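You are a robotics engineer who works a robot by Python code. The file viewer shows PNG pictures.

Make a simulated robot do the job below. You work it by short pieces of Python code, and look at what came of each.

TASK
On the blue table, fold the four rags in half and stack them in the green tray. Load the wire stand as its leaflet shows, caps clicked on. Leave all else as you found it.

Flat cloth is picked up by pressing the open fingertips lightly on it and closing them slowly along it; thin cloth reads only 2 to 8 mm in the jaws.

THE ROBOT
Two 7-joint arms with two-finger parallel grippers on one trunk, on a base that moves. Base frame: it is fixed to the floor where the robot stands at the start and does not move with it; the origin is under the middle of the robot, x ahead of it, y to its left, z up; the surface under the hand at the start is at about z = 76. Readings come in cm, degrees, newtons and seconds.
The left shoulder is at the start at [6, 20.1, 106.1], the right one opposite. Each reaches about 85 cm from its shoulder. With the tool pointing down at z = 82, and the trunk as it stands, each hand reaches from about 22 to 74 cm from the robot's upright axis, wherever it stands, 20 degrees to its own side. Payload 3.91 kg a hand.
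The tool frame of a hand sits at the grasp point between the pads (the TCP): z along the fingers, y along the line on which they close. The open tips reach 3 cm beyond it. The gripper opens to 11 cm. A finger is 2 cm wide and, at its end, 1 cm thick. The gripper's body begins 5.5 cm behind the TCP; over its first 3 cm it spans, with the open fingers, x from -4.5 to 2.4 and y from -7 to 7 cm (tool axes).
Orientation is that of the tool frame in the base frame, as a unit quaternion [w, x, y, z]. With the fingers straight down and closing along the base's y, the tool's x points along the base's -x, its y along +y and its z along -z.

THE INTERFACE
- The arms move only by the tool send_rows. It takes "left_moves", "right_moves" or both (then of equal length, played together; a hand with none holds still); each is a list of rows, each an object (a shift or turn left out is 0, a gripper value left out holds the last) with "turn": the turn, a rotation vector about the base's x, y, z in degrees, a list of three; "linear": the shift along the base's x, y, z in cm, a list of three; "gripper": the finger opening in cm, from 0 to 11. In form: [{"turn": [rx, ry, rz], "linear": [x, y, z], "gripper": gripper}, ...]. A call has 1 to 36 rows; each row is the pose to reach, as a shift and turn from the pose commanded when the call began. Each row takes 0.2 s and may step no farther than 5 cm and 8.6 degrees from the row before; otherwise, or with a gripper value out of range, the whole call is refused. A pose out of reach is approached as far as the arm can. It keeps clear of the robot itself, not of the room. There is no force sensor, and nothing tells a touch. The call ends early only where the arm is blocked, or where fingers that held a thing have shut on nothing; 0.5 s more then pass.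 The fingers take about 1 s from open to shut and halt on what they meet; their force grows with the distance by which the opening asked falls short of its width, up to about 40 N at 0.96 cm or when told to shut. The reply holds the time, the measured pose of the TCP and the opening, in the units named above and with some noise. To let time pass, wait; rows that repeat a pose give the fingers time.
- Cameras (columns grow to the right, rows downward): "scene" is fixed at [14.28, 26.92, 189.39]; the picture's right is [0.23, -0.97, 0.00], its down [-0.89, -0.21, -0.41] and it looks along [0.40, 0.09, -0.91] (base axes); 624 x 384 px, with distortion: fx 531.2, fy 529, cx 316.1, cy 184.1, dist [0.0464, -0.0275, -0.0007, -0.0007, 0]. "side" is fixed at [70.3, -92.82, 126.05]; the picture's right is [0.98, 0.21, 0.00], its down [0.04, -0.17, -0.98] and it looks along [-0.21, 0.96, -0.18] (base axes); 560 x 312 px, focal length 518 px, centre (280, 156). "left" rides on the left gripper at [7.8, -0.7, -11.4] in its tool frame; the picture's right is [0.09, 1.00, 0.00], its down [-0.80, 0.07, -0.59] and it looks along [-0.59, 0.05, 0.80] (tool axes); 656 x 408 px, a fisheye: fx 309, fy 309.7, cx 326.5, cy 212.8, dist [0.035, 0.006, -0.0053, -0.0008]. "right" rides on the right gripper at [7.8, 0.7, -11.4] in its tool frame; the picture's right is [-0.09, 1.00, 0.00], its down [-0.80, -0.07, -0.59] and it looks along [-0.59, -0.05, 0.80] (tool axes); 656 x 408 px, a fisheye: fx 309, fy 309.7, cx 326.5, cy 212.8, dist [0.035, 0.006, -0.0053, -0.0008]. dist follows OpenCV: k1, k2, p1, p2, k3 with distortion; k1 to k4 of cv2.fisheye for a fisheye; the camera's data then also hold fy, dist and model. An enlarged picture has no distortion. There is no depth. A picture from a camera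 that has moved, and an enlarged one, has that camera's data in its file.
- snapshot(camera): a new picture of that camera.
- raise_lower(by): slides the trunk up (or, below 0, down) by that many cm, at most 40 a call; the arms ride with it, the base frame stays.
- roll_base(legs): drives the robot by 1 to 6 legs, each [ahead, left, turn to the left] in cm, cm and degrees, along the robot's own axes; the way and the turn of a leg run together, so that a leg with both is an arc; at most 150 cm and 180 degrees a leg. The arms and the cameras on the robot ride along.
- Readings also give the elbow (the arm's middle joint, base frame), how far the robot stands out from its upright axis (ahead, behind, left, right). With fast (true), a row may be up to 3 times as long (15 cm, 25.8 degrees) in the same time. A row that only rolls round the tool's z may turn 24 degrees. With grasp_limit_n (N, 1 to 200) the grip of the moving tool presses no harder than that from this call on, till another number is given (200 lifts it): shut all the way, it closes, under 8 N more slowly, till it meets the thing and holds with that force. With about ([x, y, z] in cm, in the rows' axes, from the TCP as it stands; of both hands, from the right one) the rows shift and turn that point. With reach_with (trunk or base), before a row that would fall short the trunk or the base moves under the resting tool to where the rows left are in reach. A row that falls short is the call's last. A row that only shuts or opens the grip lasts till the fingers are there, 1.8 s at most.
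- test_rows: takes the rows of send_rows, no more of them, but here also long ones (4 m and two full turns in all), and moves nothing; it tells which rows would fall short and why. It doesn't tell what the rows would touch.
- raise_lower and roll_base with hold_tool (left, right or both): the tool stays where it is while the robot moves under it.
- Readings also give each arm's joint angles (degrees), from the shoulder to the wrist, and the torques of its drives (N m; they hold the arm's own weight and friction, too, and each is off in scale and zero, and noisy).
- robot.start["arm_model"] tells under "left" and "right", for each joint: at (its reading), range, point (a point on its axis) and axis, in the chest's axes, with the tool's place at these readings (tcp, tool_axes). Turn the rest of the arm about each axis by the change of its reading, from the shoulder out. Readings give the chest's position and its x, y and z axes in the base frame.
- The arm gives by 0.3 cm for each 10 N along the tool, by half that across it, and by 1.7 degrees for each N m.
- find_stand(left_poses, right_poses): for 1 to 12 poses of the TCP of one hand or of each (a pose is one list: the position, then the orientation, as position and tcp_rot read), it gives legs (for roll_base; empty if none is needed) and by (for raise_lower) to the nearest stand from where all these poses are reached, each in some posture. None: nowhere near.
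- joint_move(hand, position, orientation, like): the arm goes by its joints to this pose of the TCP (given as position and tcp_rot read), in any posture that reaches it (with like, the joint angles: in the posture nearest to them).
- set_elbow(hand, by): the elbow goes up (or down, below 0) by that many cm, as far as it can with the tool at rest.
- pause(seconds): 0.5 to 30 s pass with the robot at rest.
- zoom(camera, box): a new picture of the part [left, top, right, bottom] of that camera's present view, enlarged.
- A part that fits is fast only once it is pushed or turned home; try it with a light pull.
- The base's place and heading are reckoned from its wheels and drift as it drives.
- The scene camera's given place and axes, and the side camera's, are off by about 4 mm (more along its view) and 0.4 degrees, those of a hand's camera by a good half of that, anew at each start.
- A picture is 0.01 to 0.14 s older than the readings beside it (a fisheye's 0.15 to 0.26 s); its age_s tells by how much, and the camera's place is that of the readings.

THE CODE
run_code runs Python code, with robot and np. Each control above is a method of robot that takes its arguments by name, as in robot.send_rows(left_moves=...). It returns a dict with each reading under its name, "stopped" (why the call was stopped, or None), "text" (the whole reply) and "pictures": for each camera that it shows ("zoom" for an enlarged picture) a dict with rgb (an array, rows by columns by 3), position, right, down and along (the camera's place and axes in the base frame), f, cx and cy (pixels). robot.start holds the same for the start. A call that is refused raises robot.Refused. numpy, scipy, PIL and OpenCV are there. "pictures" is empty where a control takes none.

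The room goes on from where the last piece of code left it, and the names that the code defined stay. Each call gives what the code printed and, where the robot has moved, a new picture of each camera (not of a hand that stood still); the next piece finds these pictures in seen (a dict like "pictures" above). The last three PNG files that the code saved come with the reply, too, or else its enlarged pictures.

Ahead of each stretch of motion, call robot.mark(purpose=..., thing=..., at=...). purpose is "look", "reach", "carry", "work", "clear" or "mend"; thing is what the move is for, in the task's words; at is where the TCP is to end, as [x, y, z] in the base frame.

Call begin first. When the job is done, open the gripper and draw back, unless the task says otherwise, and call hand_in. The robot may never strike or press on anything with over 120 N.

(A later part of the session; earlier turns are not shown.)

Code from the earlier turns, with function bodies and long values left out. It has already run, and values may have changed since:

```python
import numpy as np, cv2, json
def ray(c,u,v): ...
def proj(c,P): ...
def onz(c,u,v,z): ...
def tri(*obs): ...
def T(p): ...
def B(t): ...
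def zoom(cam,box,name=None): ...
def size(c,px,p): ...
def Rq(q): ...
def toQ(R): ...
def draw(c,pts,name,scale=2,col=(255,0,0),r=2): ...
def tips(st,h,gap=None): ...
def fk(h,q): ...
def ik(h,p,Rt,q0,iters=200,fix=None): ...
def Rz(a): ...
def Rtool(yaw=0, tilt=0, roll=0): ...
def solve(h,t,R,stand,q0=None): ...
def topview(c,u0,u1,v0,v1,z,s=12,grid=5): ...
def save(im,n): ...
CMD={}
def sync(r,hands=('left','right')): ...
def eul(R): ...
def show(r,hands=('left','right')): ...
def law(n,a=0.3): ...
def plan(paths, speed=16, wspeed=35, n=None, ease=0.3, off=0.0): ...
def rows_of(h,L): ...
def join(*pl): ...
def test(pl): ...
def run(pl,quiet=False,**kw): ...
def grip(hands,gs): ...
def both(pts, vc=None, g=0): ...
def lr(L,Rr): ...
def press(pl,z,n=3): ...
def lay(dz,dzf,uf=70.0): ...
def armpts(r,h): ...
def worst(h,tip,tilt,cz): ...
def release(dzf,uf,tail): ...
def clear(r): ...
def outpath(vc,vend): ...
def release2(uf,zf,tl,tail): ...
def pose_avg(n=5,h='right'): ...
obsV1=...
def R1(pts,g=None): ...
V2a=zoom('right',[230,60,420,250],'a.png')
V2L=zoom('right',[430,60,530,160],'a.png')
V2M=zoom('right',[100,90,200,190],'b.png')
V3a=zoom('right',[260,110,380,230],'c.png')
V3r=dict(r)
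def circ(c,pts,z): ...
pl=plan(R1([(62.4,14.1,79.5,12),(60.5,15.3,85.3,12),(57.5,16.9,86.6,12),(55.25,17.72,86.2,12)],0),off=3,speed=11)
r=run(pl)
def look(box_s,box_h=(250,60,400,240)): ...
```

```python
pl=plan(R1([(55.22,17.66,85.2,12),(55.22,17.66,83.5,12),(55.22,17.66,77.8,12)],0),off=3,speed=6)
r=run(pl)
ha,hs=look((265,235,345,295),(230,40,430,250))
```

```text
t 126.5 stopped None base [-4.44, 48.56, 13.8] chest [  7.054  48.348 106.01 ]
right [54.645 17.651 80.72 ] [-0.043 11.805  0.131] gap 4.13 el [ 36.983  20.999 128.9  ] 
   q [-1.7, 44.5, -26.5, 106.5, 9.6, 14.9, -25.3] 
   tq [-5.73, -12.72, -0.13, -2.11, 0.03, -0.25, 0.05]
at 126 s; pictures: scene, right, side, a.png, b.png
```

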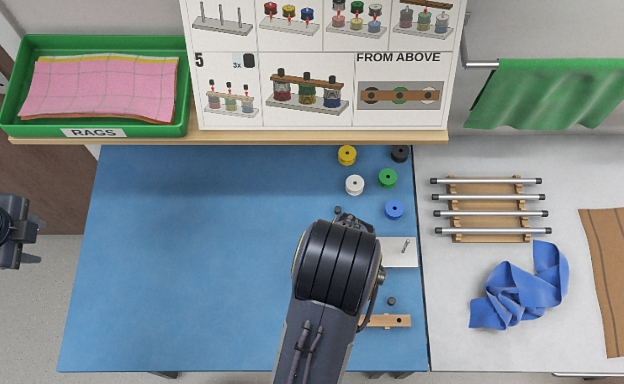

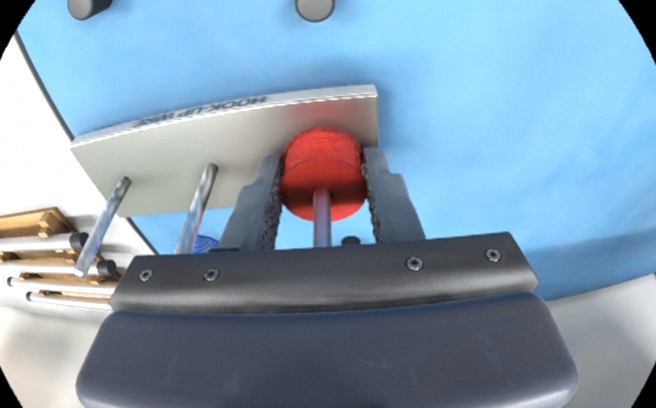

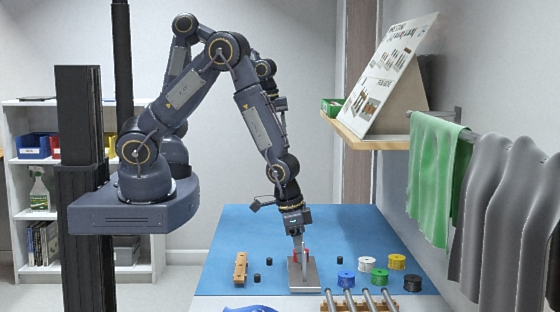

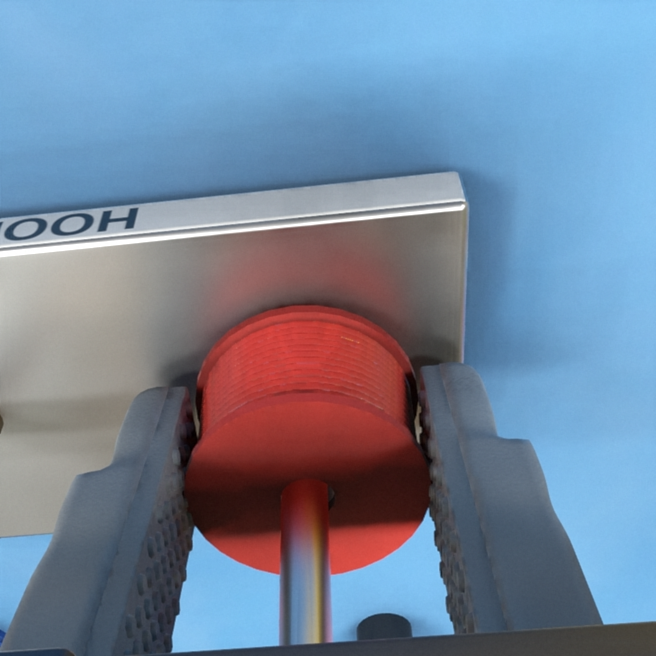

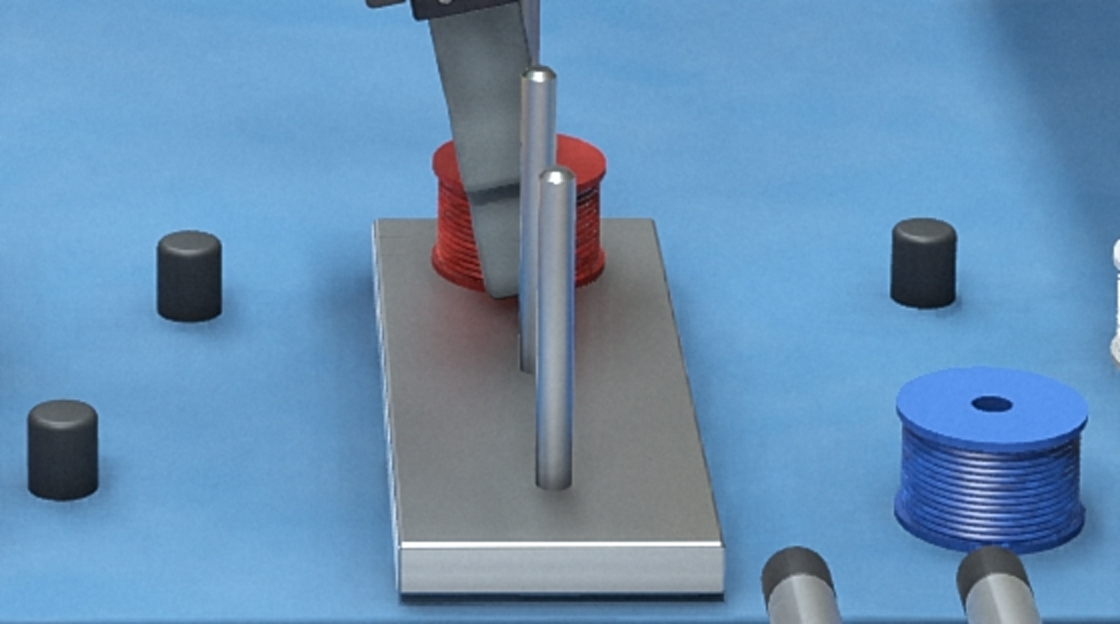

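```python
def opened(gs):
    p=grip(['right'],gs); CMD['right'][2]=gs[-1]; return p
robot.mark(purpose='clear',thing='red spool',at=B([55,17.6,88]).tolist())
p1=opened([5.2,5.2])
p2=plan(R1([(55.22,17.66,82,12),(56,17.6,86.3,13)],5.2),off=3,speed=14)
r=run(join(p1,p2),quiet=True)
robot.mark(purpose='reach',thing='yellow spool',at=B([77.9,16.75,79.4]).tolist())
pl=plan(R1([(62,17.2,86.5,22),(70,16.8,83.5,30),(77.2,16.75,80.3,30),(79.4,16.75,76.8,30)],5.5),off=3,speed=14)
t=test(pl)
if 'every row' in t['text']:
    r=run(pl); clear(r)
    ha,hs=look((345,225,425,285),(230,60,420,250))
```

```text
12 rows; every row is in reach
t 131.2 stopped None base [-4.44, 48.56, 13.8] chest [  7.105  48.346 106.02 ]
right [77.987 16.789 79.3  ] [ 0.073 29.852 -0.059] gap 5.52 el [ 44.203  21.562 117.4  ] 
   q [5.2, 67.1, -20.6, 60.0, 15.2, 20.9, -25.1] 
   tq [-7.31, -19.75, -0.04, -4.76, -0.01, -0.63, -0.1]
left axis to shelf 24.4
right axis to shelf 6.5
at 131 s; pictures: scene, right, side, a.png, b.png
```

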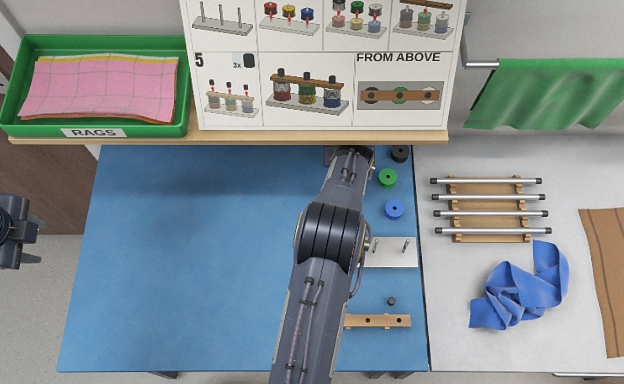

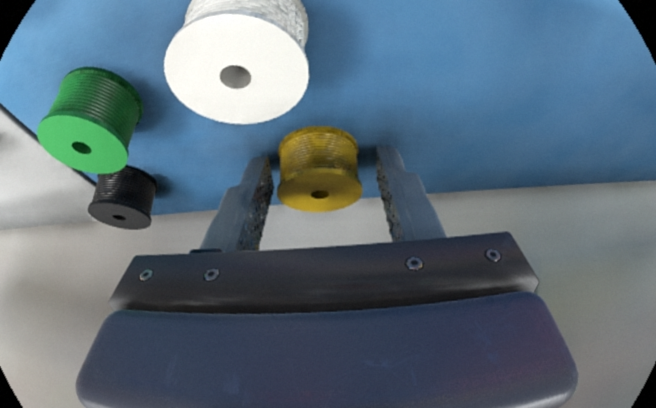

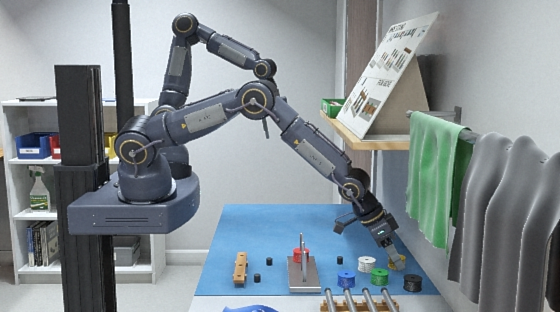

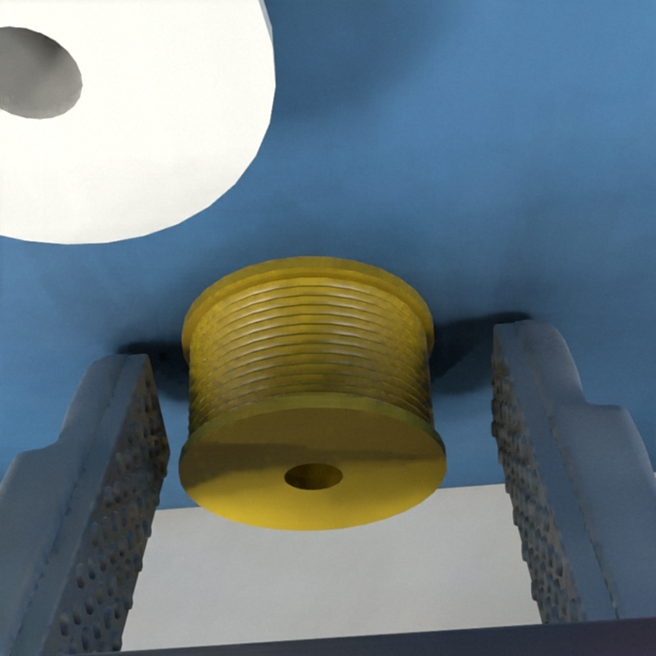

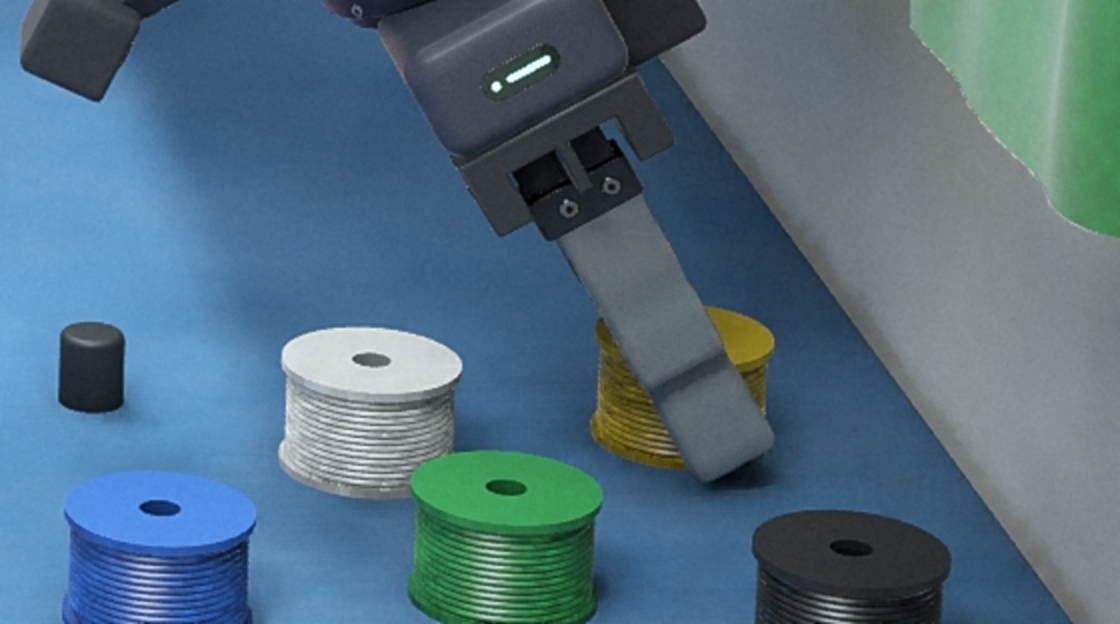

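```python
pl=plan(R1([(79.4,16.66,76.8,30)],0),off=3,n=1)
r=run(pl,grasp_limit_n=20)
g=r['right_finger_gap']
hg=zoom('right',[260,110,380,230])
if 3.8<g<4.5:
    robot.mark(purpose='carry',thing='yellow spool onto the middle rod',at=B([54.2,11.17,80.6]).tolist())
    pl=plan(R1([(78.6,16.6,79.3,30),(71,14.5,83,30),(62,12,86.7,30),(58,11.3,87,30),(55.68,11.15,86.5,30)],0),off=3,speed=14)
    r=run(pl)
    ha,hs=look((265,213,345,265))
    save(np.hstack([hg['rgb'],zoom('right',[260,110,380,230])['rgb']]),'c.png')
```

```text
t 132.6 stopped None base [-4.44, 48.56, 13.8] chest [  7.105  48.346 106.02 ]
right [77.949 16.716 79.32 ] [ 0.077 29.742 -0.045] gap 4.06 el [ 44.203  21.562 117.4  ] 
   q [5.3, 67.1, -20.6, 59.9, 15.1, 21.2, -25.1] 
   tq [-7.8, -18.94, -0.59, -4.68, -0.01, -0.63, 0.02]
t 135.5 stopped None base [-4.44, 48.56, 13.8] chest [  7.026  48.314 106.02 ]
right [54.234 11.224 88.98 ] [ 0.077 29.742 -0.045] gap 4.06 el [ 26.787  13.019 132.9  ] 
   q [21.7, 25.3, -7.5, 114.6, 9.8, 4.7, -41.6] 
   tq [-4.09, -12.41, 1.41, -3.6, 0.02, -0.51, 0.02]
at 136 s; pictures: scene, right, side, a.png, b.png, c.png
```

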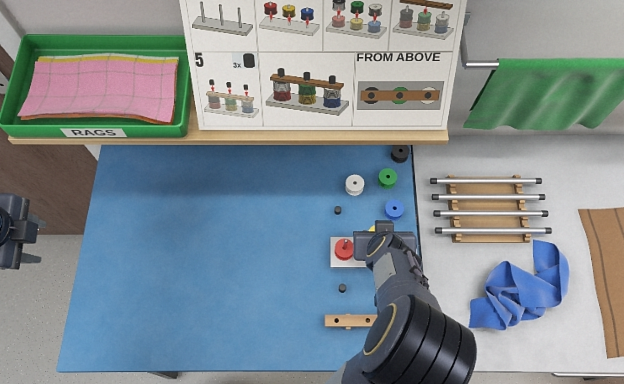

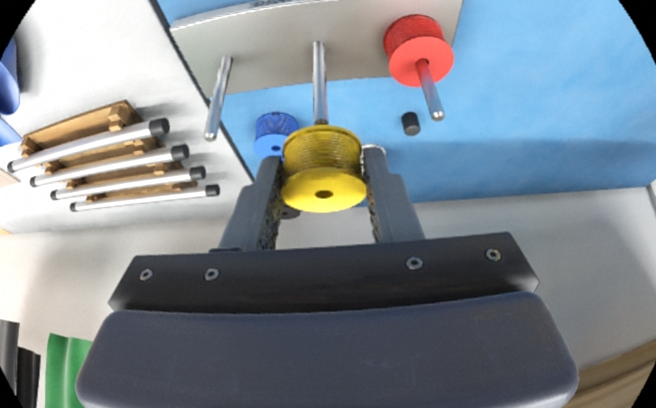

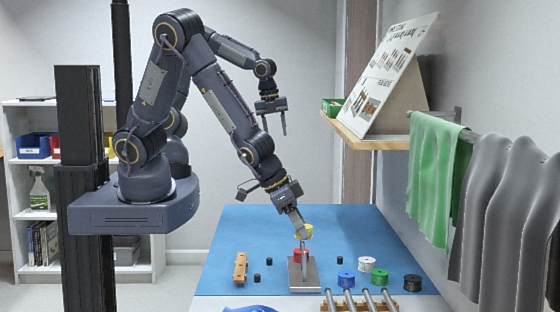

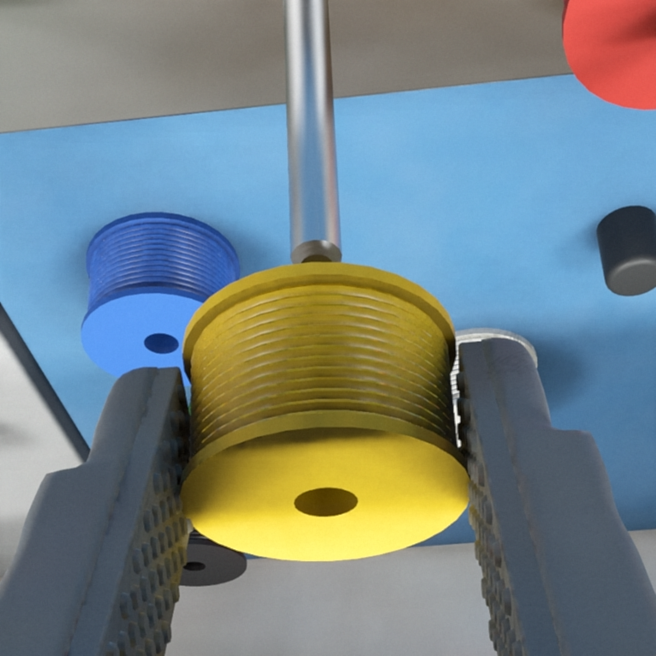

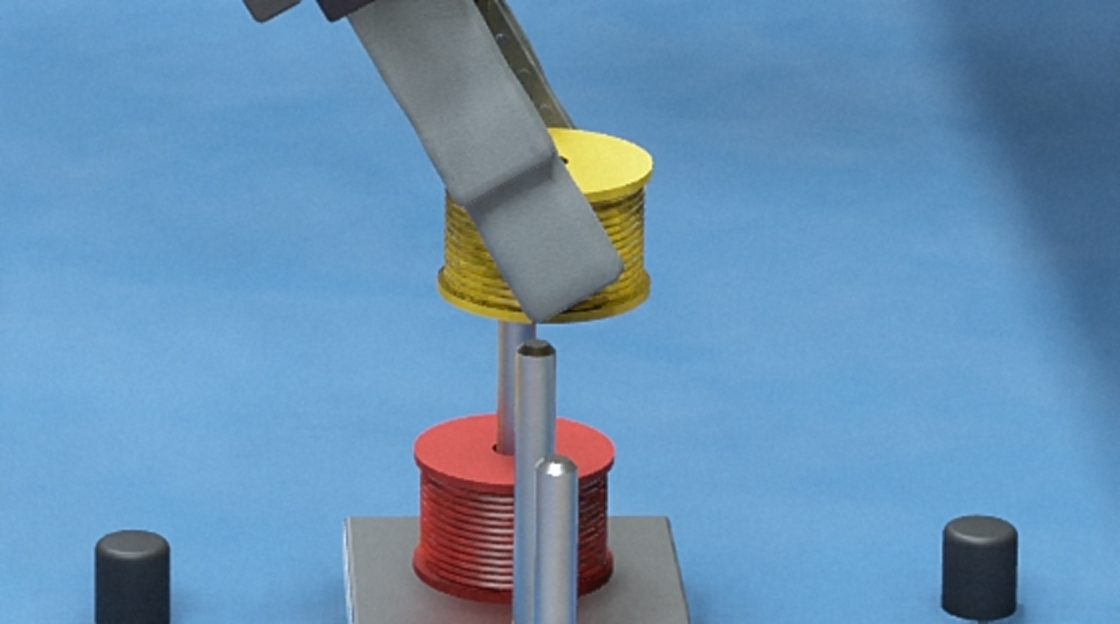

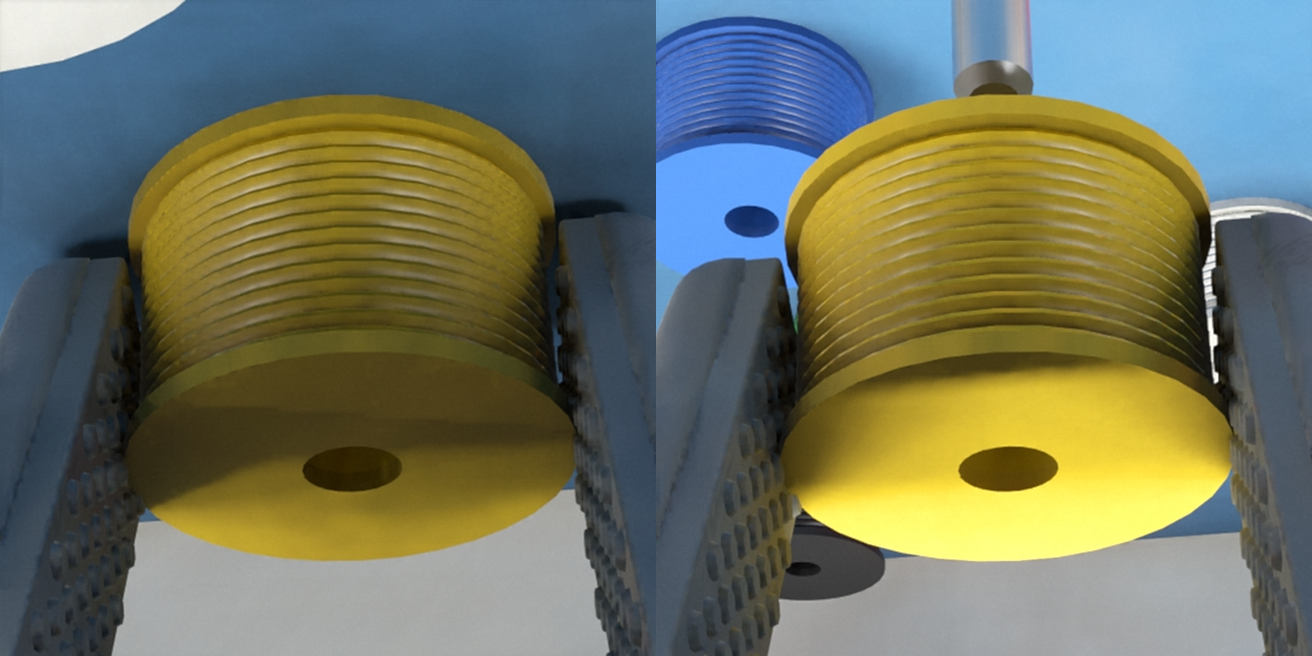

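```python
pl=plan(R1([(55.53,11.16,85.7,30),(55.53,11.16,83.8,30),(55.53,11.16,78.05,30)],0),off=3,speed=6)
t=test(pl)
r=run(pl)
ha,hs=look((265,235,345,295),(230,40,430,250))
```

```text
9 rows; every row is in reach
t 137.7 stopped None base [-4.44, 48.56, 13.8] chest [  7.02   48.335 106.03 ]
right [54.131 11.177 80.72 ] [ 0.077 29.742 -0.045] gap 4.06 el [ 30.952   8.445 126.9  ] 
   q [33.8, 38.5, 2.2, 113.1, 6.2, -7.4, -43.6] 
   tq [-3.73, -11.64, 0.85, -1.39, -0.07, -0.2, -0.01]
at 138 s; pictures: scene, right, side, a.png, b.png
```

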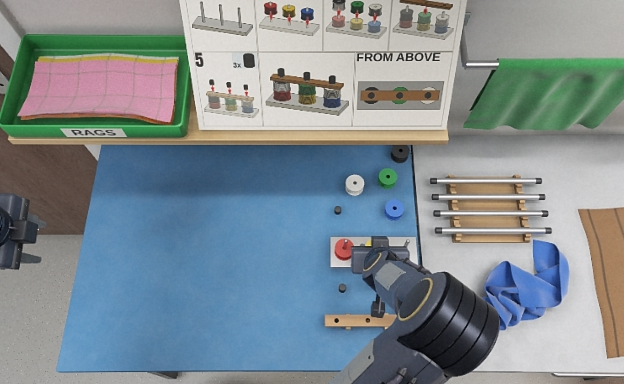

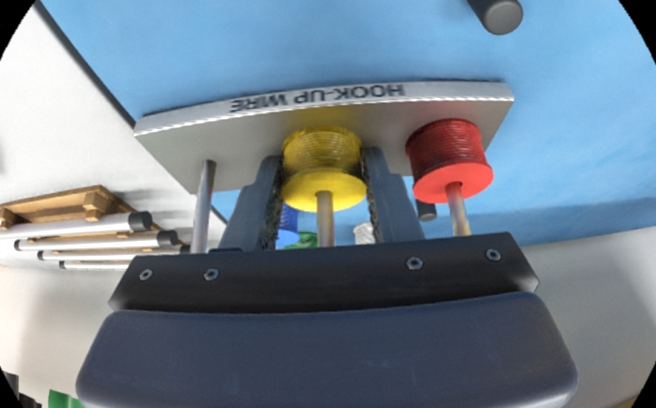

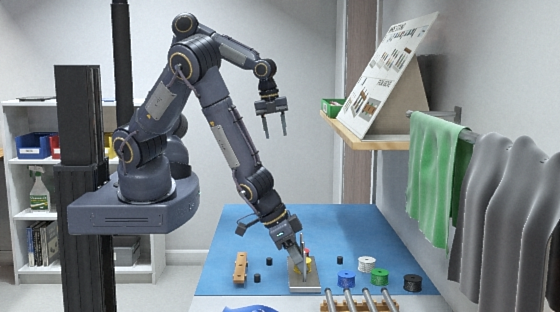

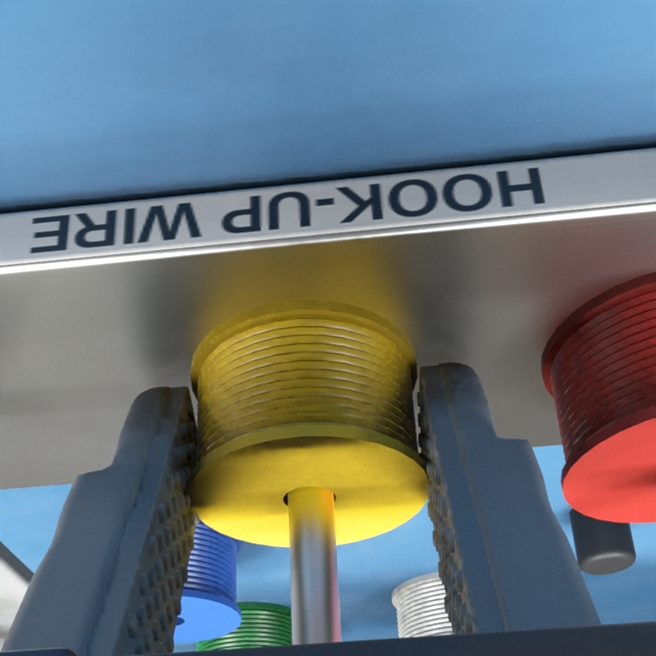

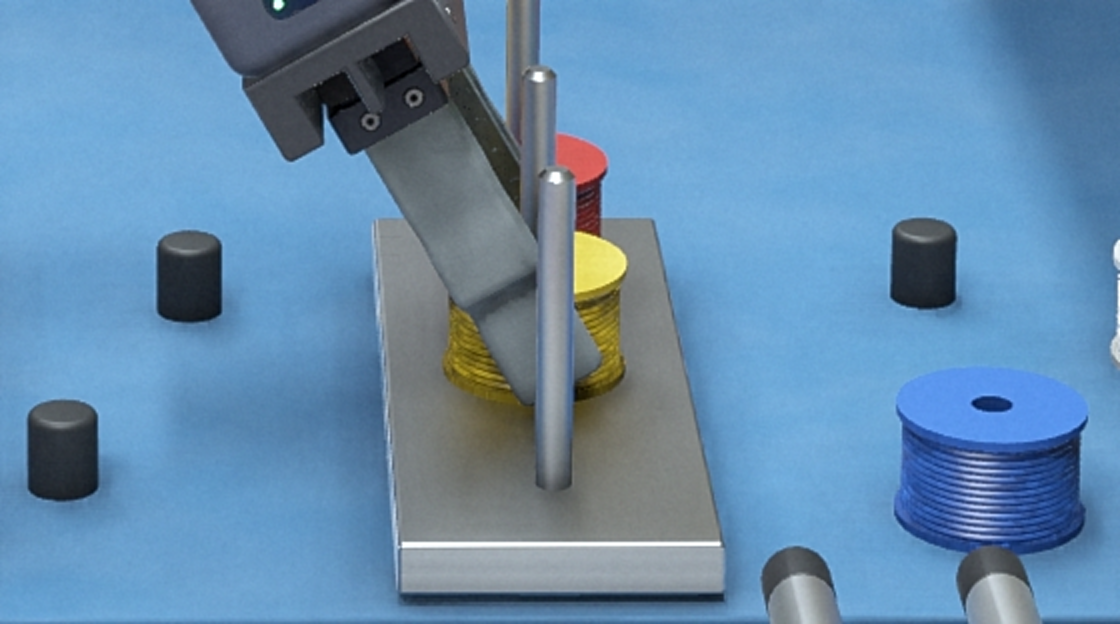

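```python
robot.mark(purpose='clear',thing='yellow spool',at=B([55,11.2,88.5]).tolist())
p1=opened([4.9,4.9])
p2=plan(R1([(55.53,11.16,82,29),(56.3,11.1,86.3,26)],4.9),off=3,speed=14)
r=run(join(p1,p2),quiet=True)
robot.mark(purpose='reach',thing='blue spool',at=B([64.4,6.2,79.4]).tolist())
pl=plan(R1([(60.3,8.3,86.3,18),(64,6.3,82,12),(65.05,6.2,76.5,12)],5.5),off=3,speed=13)
r=run(pl); clear(r)
ha,hs=look((305,235,385,295),(230,60,420,250))
```

```text
t 141.6 stopped None base [-4.44, 48.56, 13.8] chest [  7.086  48.31  105.99 ]
right [64.522  6.26  79.26 ] [-0.184 11.893 -0.126] gap 5.47 el [ 40.403  15.881 121.7  ] 
   q [13.7, 55.6, -23.2, 73.1, 10.5, 34.1, -32.7] 
   tq [-6.6, -17.84, -0.46, -4.34, 0.06, -0.3, 0.07]
left axis to shelf 24.4
right axis to shelf 9.4
at 142 s; pictures: scene, right, side, a.png, b.png
```

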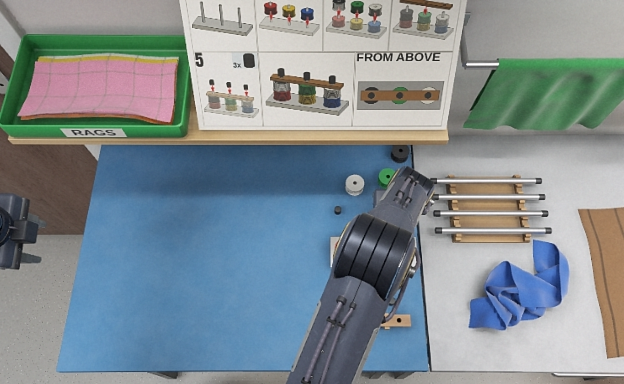

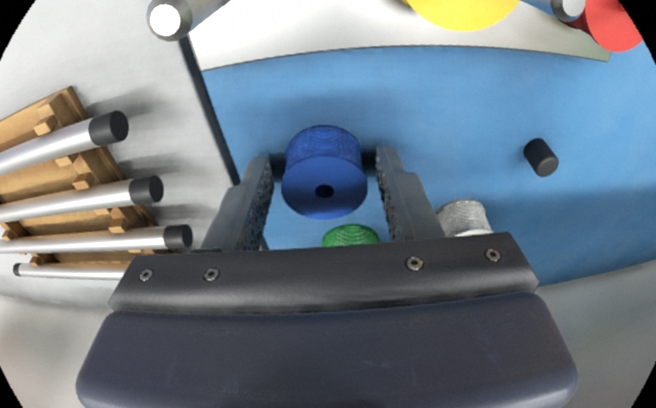

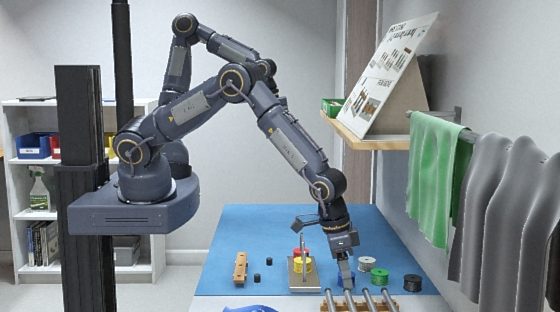

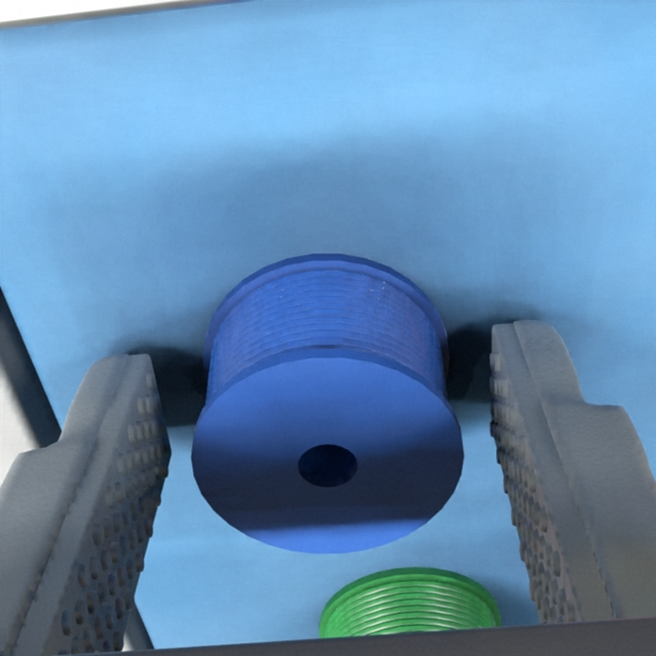

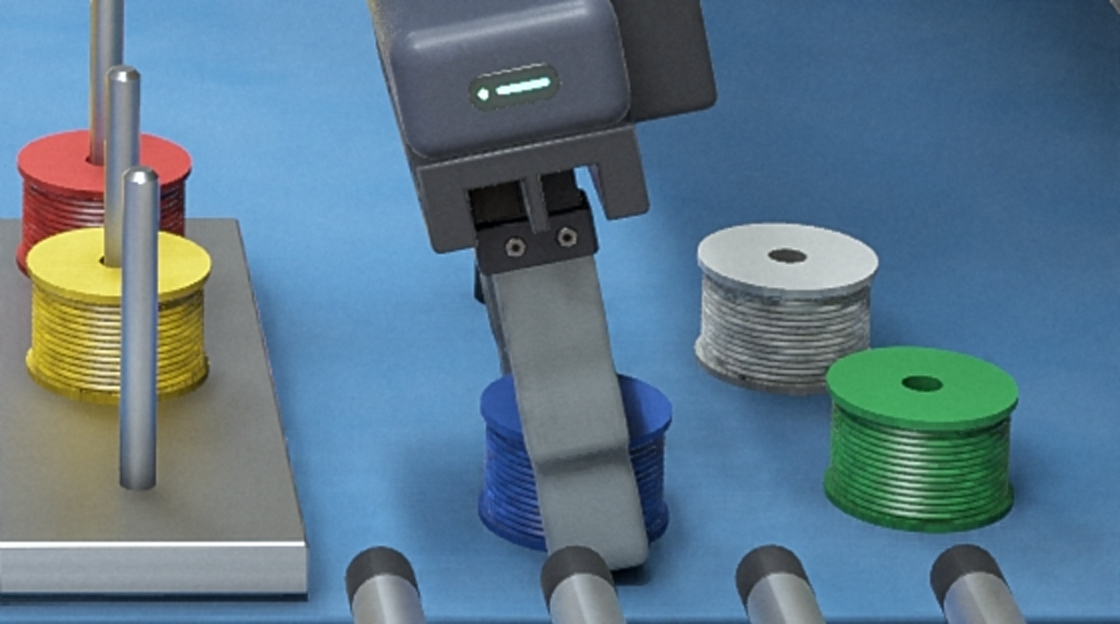

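```python
r=run(grip(['right'],[0.0]),grasp_limit_n=20)
g=r['right_finger_gap']
if 3.8<g<4.5:
    robot.mark(purpose='carry',thing='blue spool onto the right rod',at=B([54.7,4.74,80.7]).tolist())
    pl=plan(R1([(64.5,6.1,79.3,12),(61,5.4,85,12),(58,4.9,86.7,12),(55.28,4.72,86.3,12)],0),off=3,speed=12)
    r=run(pl)
    ha,hs=look((265,218,345,270))
```

```text
t 142.8 stopped None base [-4.44, 48.56, 13.8] chest [  7.088  48.319 105.99 ]
right [64.491  6.216 79.3  ] [-0.169 11.68   0.017] gap 4.11 el [ 40.403  15.881 121.7  ] 
   q [13.8, 55.6, -23.2, 72.9, 10.4, 34.4, -32.7] 
   tq [-6.04, -17.61, 0.18, -3.96, 0.03, -0.25, 0.02]
t 145.0 stopped None base [-4.44, 48.56, 13.8] chest [  7.045  48.309 105.99 ]
right [54.702  4.776 89.08 ] [-0.169 11.68   0.017] gap 4.11 el [ 31.264  15.46  131.5  ] 
   q [11.2, 32.7, -26.4, 94.6, 5.8, 34.6, -36.5] 
   tq [-5.65, -13.65, -0.45, -4.69, -0.02, -0.31, 0.07]
at 145 s; pictures: scene, right, side, a.png, b.png
```

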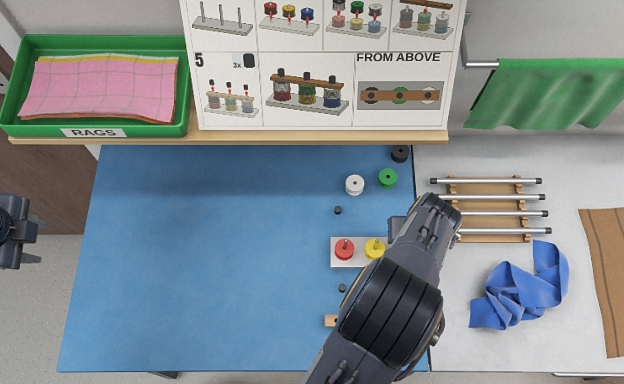

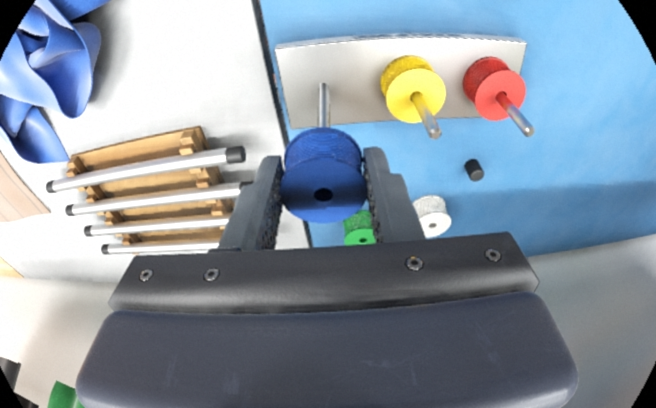

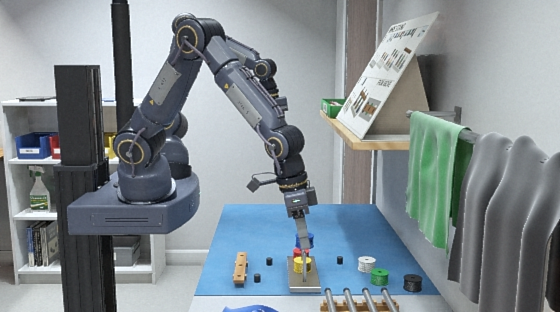

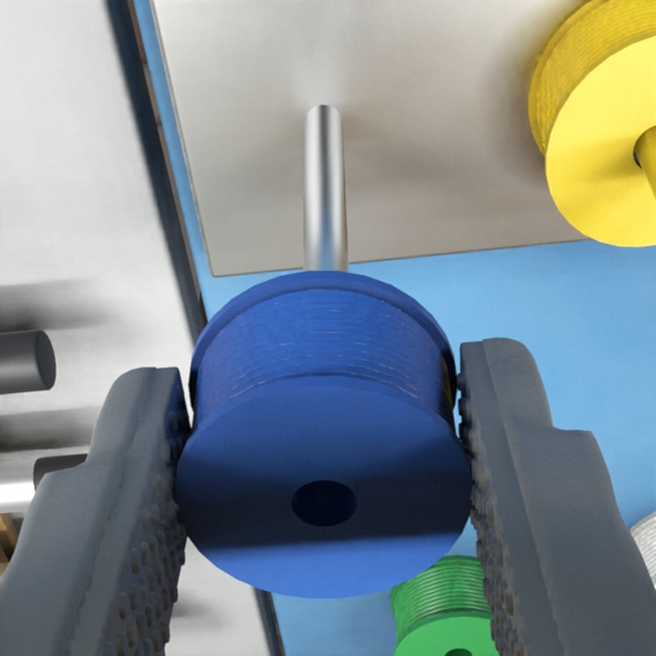

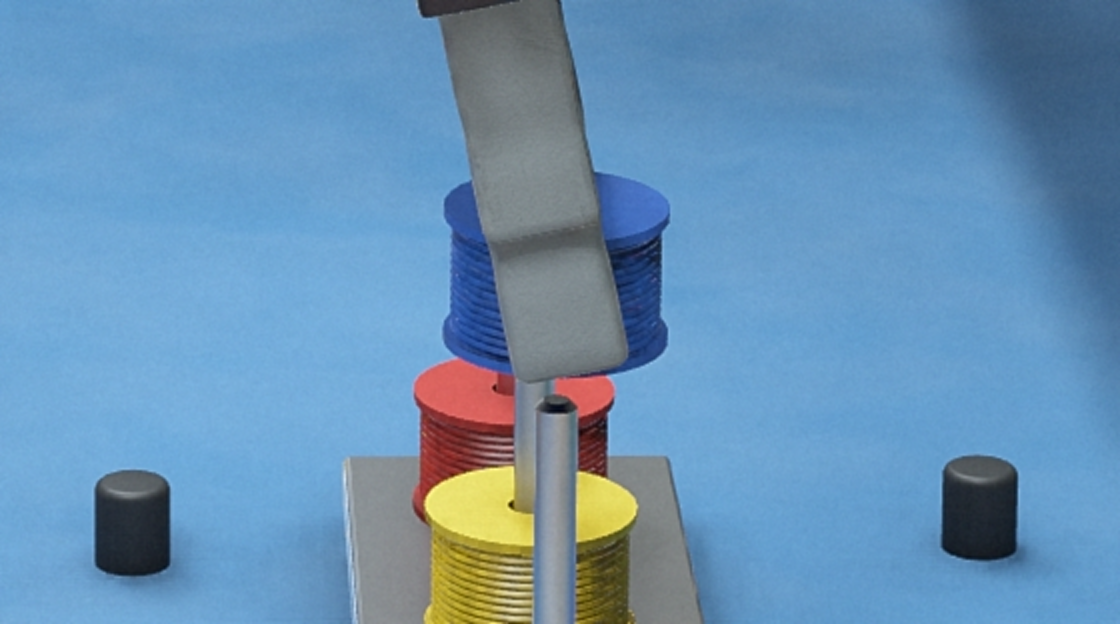

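```python
pl=plan(R1([(55.32,4.82,85.4,12),(55.32,4.82,83.5,12),(55.32,4.82,77.85,12)],0),off=3,speed=6)
r=run(pl)
ha,hs=look((265,235,345,295),(230,40,430,250))
```

```text
t 147.2 stopped None base [-4.44, 48.56, 13.8] chest [  7.047  48.319 105.99 ]
right [54.732  4.862 80.69 ] [-0.169 11.68   0.017] gap 4.11 el [ 35.143  13.213 126.8  ] 
   q [18.6, 42.8, -21.0, 94.2, 8.9, 24.0, -40.2] 
   tq [-5.3, -14.81, -0.19, -3.45, 0.11, -0.27, 0.0]
at 147 s; pictures: scene, right, side, a.png, b.png
```

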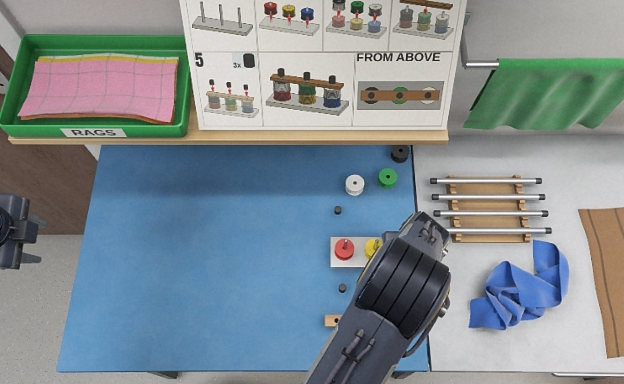

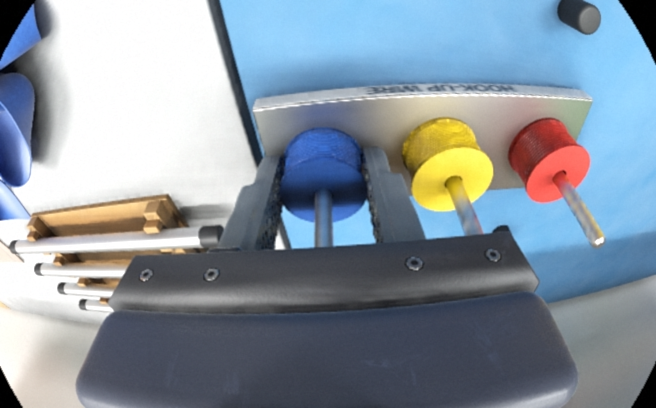

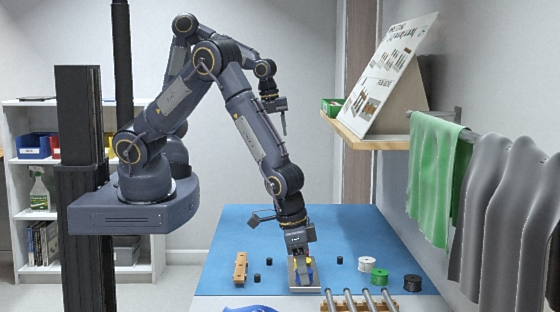

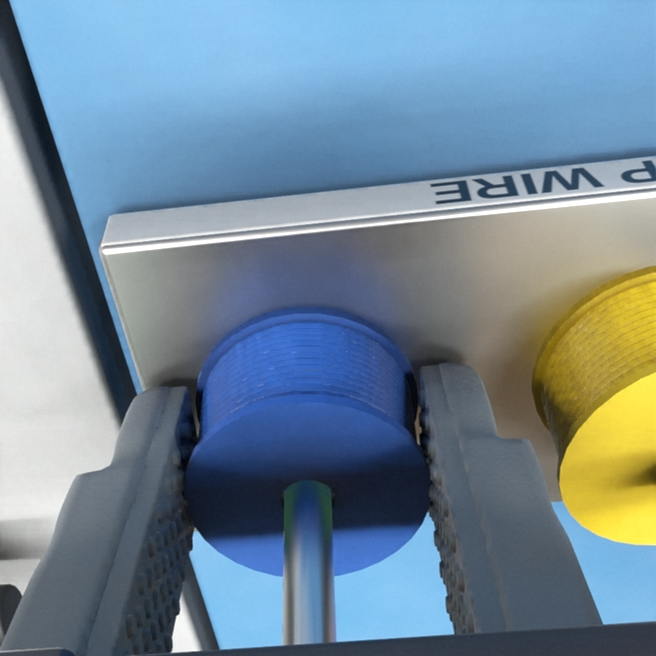

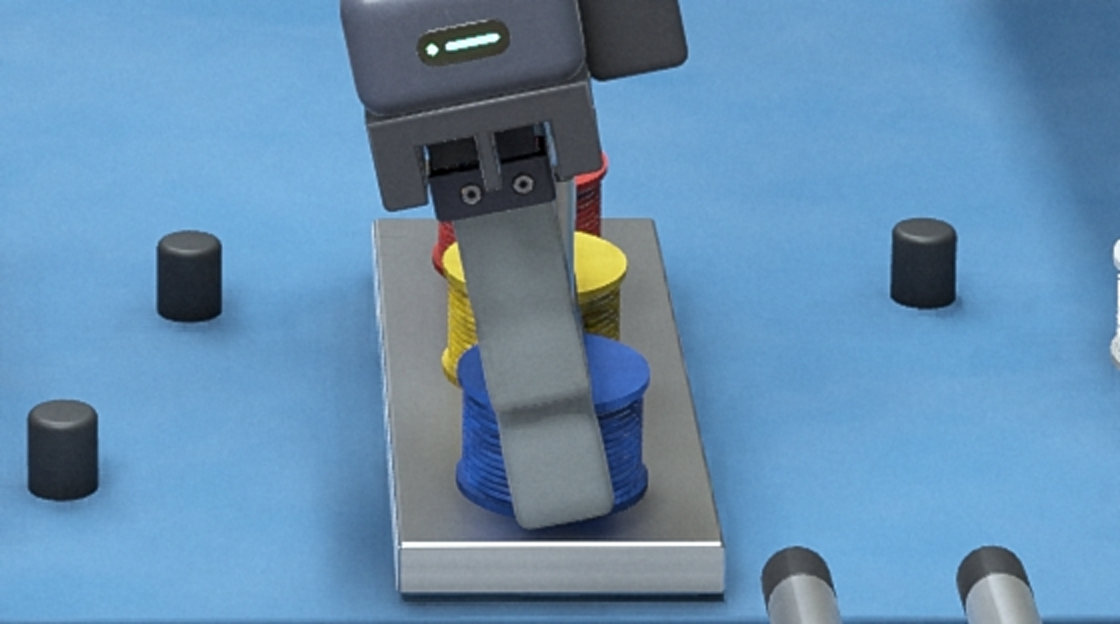

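```python
robot.mark(purpose='clear',thing='blue spool',at=B([55.3,4.8,89]).tolist())
p1=opened([4.9,4.9])
p2=plan(R1([(55.32,4.82,82,12),(56.1,4.8,86.3,13)],4.9),off=3,speed=14)
r=run(join(p1,p2),quiet=True)
robot.mark(purpose='reach',thing='black spool',at=B([78.6,4.0,79.4]).tolist())
pl=plan(R1([(62,4.6,86.5,22),(70,4.2,83.5,30),(77.9,4.0,80.3,30),(80.05,4.0,76.85,30)],5.5),off=3,speed=14)
t=test(pl)
if 'every row' in t['text']:
    r=run(pl); clear(r)
    ha,hs=look((360,240,440,300),(230,60,420,250))
```

```text
13 rows; every row is in reach
t 152.4 stopped None base [-4.44, 48.56, 13.8] chest [  7.106  48.305 106.03 ]
right [78.602  4.061 79.27 ] [-0.122 29.829 -0.347] gap 5.41 el [ 43.117  14.319 112.9  ] 
   q [20.5, 70.4, -15.4, 41.8, 15.4, 33.3, -36.0] 
   tq [-7.6, -20.82, 0.28, -5.09, 0.15, -0.59, -0.08]
left axis to shelf 24.4
right axis to shelf 7.6
at 152 s; pictures: scene, right, side, a.png, b.png
```

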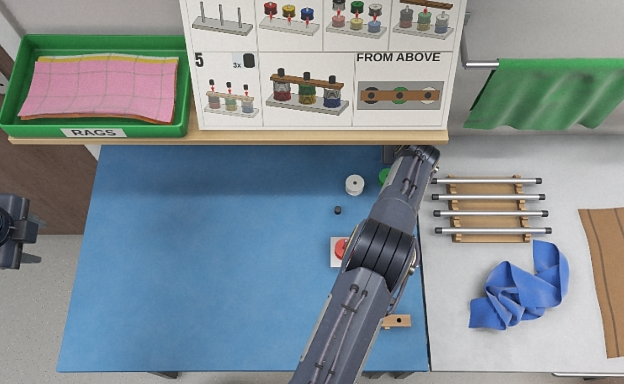

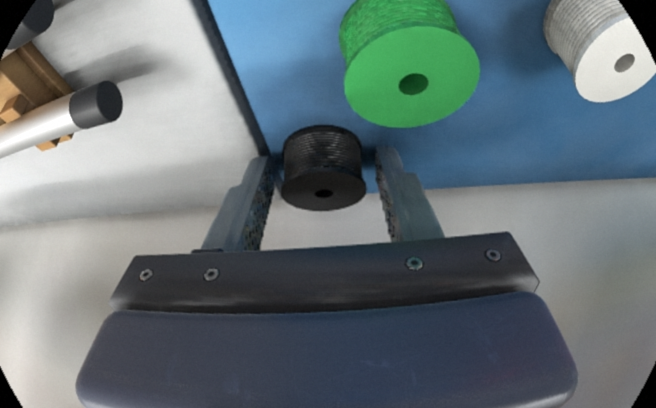

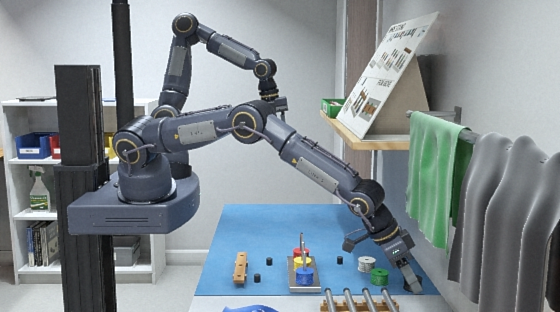

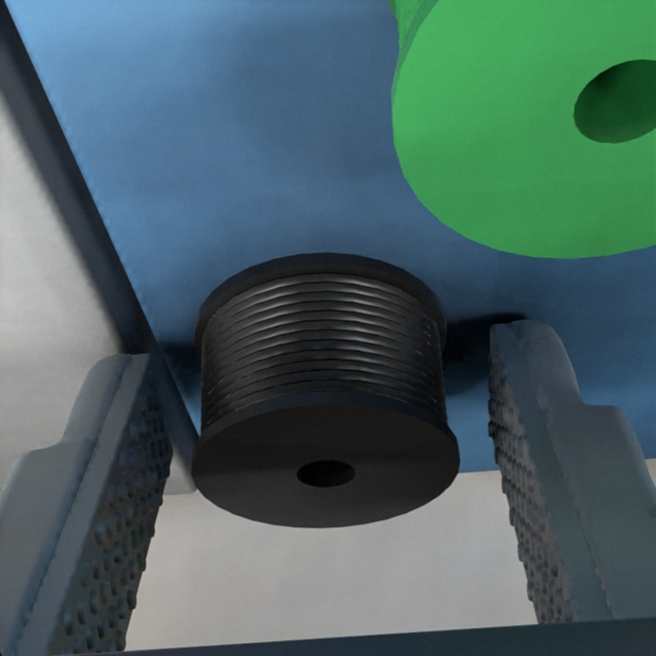

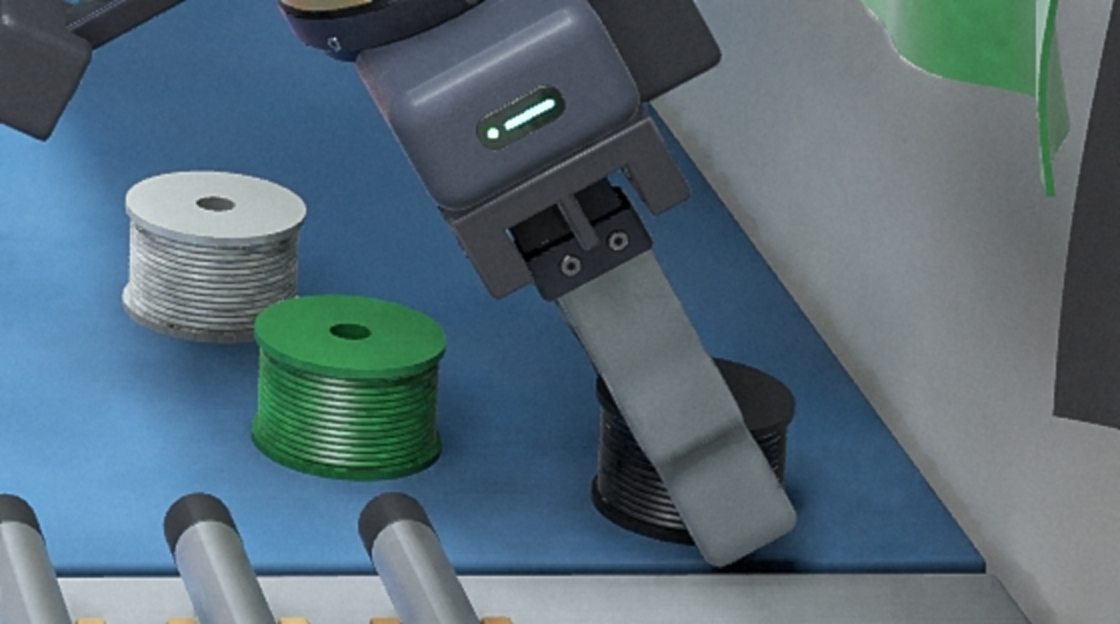

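```python
r=run(grip(['right'],[0.0]),grasp_limit_n=20)
g=r['right_finger_gap']
if 3.8<g<4.5:
    robot.mark(purpose='carry',thing='black spool onto the left rod',at=B([54,17.6,83.2]).tolist())
    pl=plan(R1([(79.5,4.0,79.9,30),(71.5,8.5,83.6,30),(62,15.3,86.7,30),(58,17.3,87,30),(55.5,17.58,86.55,30)],0),off=3,speed=14)
    r=run(pl)
    ha,hs=look((265,208,345,260))
```

```text
t 153.6 stopped None base [-4.44, 48.56, 13.8] chest [  7.098  48.317 106.03 ]
right [78.617  4.037 79.36 ] [-0.05  29.745 -0.078] gap 4.02 el [ 43.117  14.319 112.8  ] 
   q [20.5, 70.5, -15.5, 41.5, 15.4, 33.7, -35.9] 
   tq [-6.84, -20.39, 0.07, -5.83, 0.08, -0.56, 0.01]
t 157.0 stopped None base [-4.44, 48.56, 13.8] chest [  7.03   48.333 106.04 ]
right [54.08 17.65 89.05] [-0.046 29.635 -0.063] gap 4.02 el [ 28.589  17.629 134.2  ] 
   q [2.2, 26.9, -19.2, 120.3, 13.8, -0.6, -35.1] 
   tq [-4.97, -11.68, 0.74, -3.36, -0.06, -0.44, -0.04]
at 157 s; pictures: scene, right, side, a.png, b.png
```

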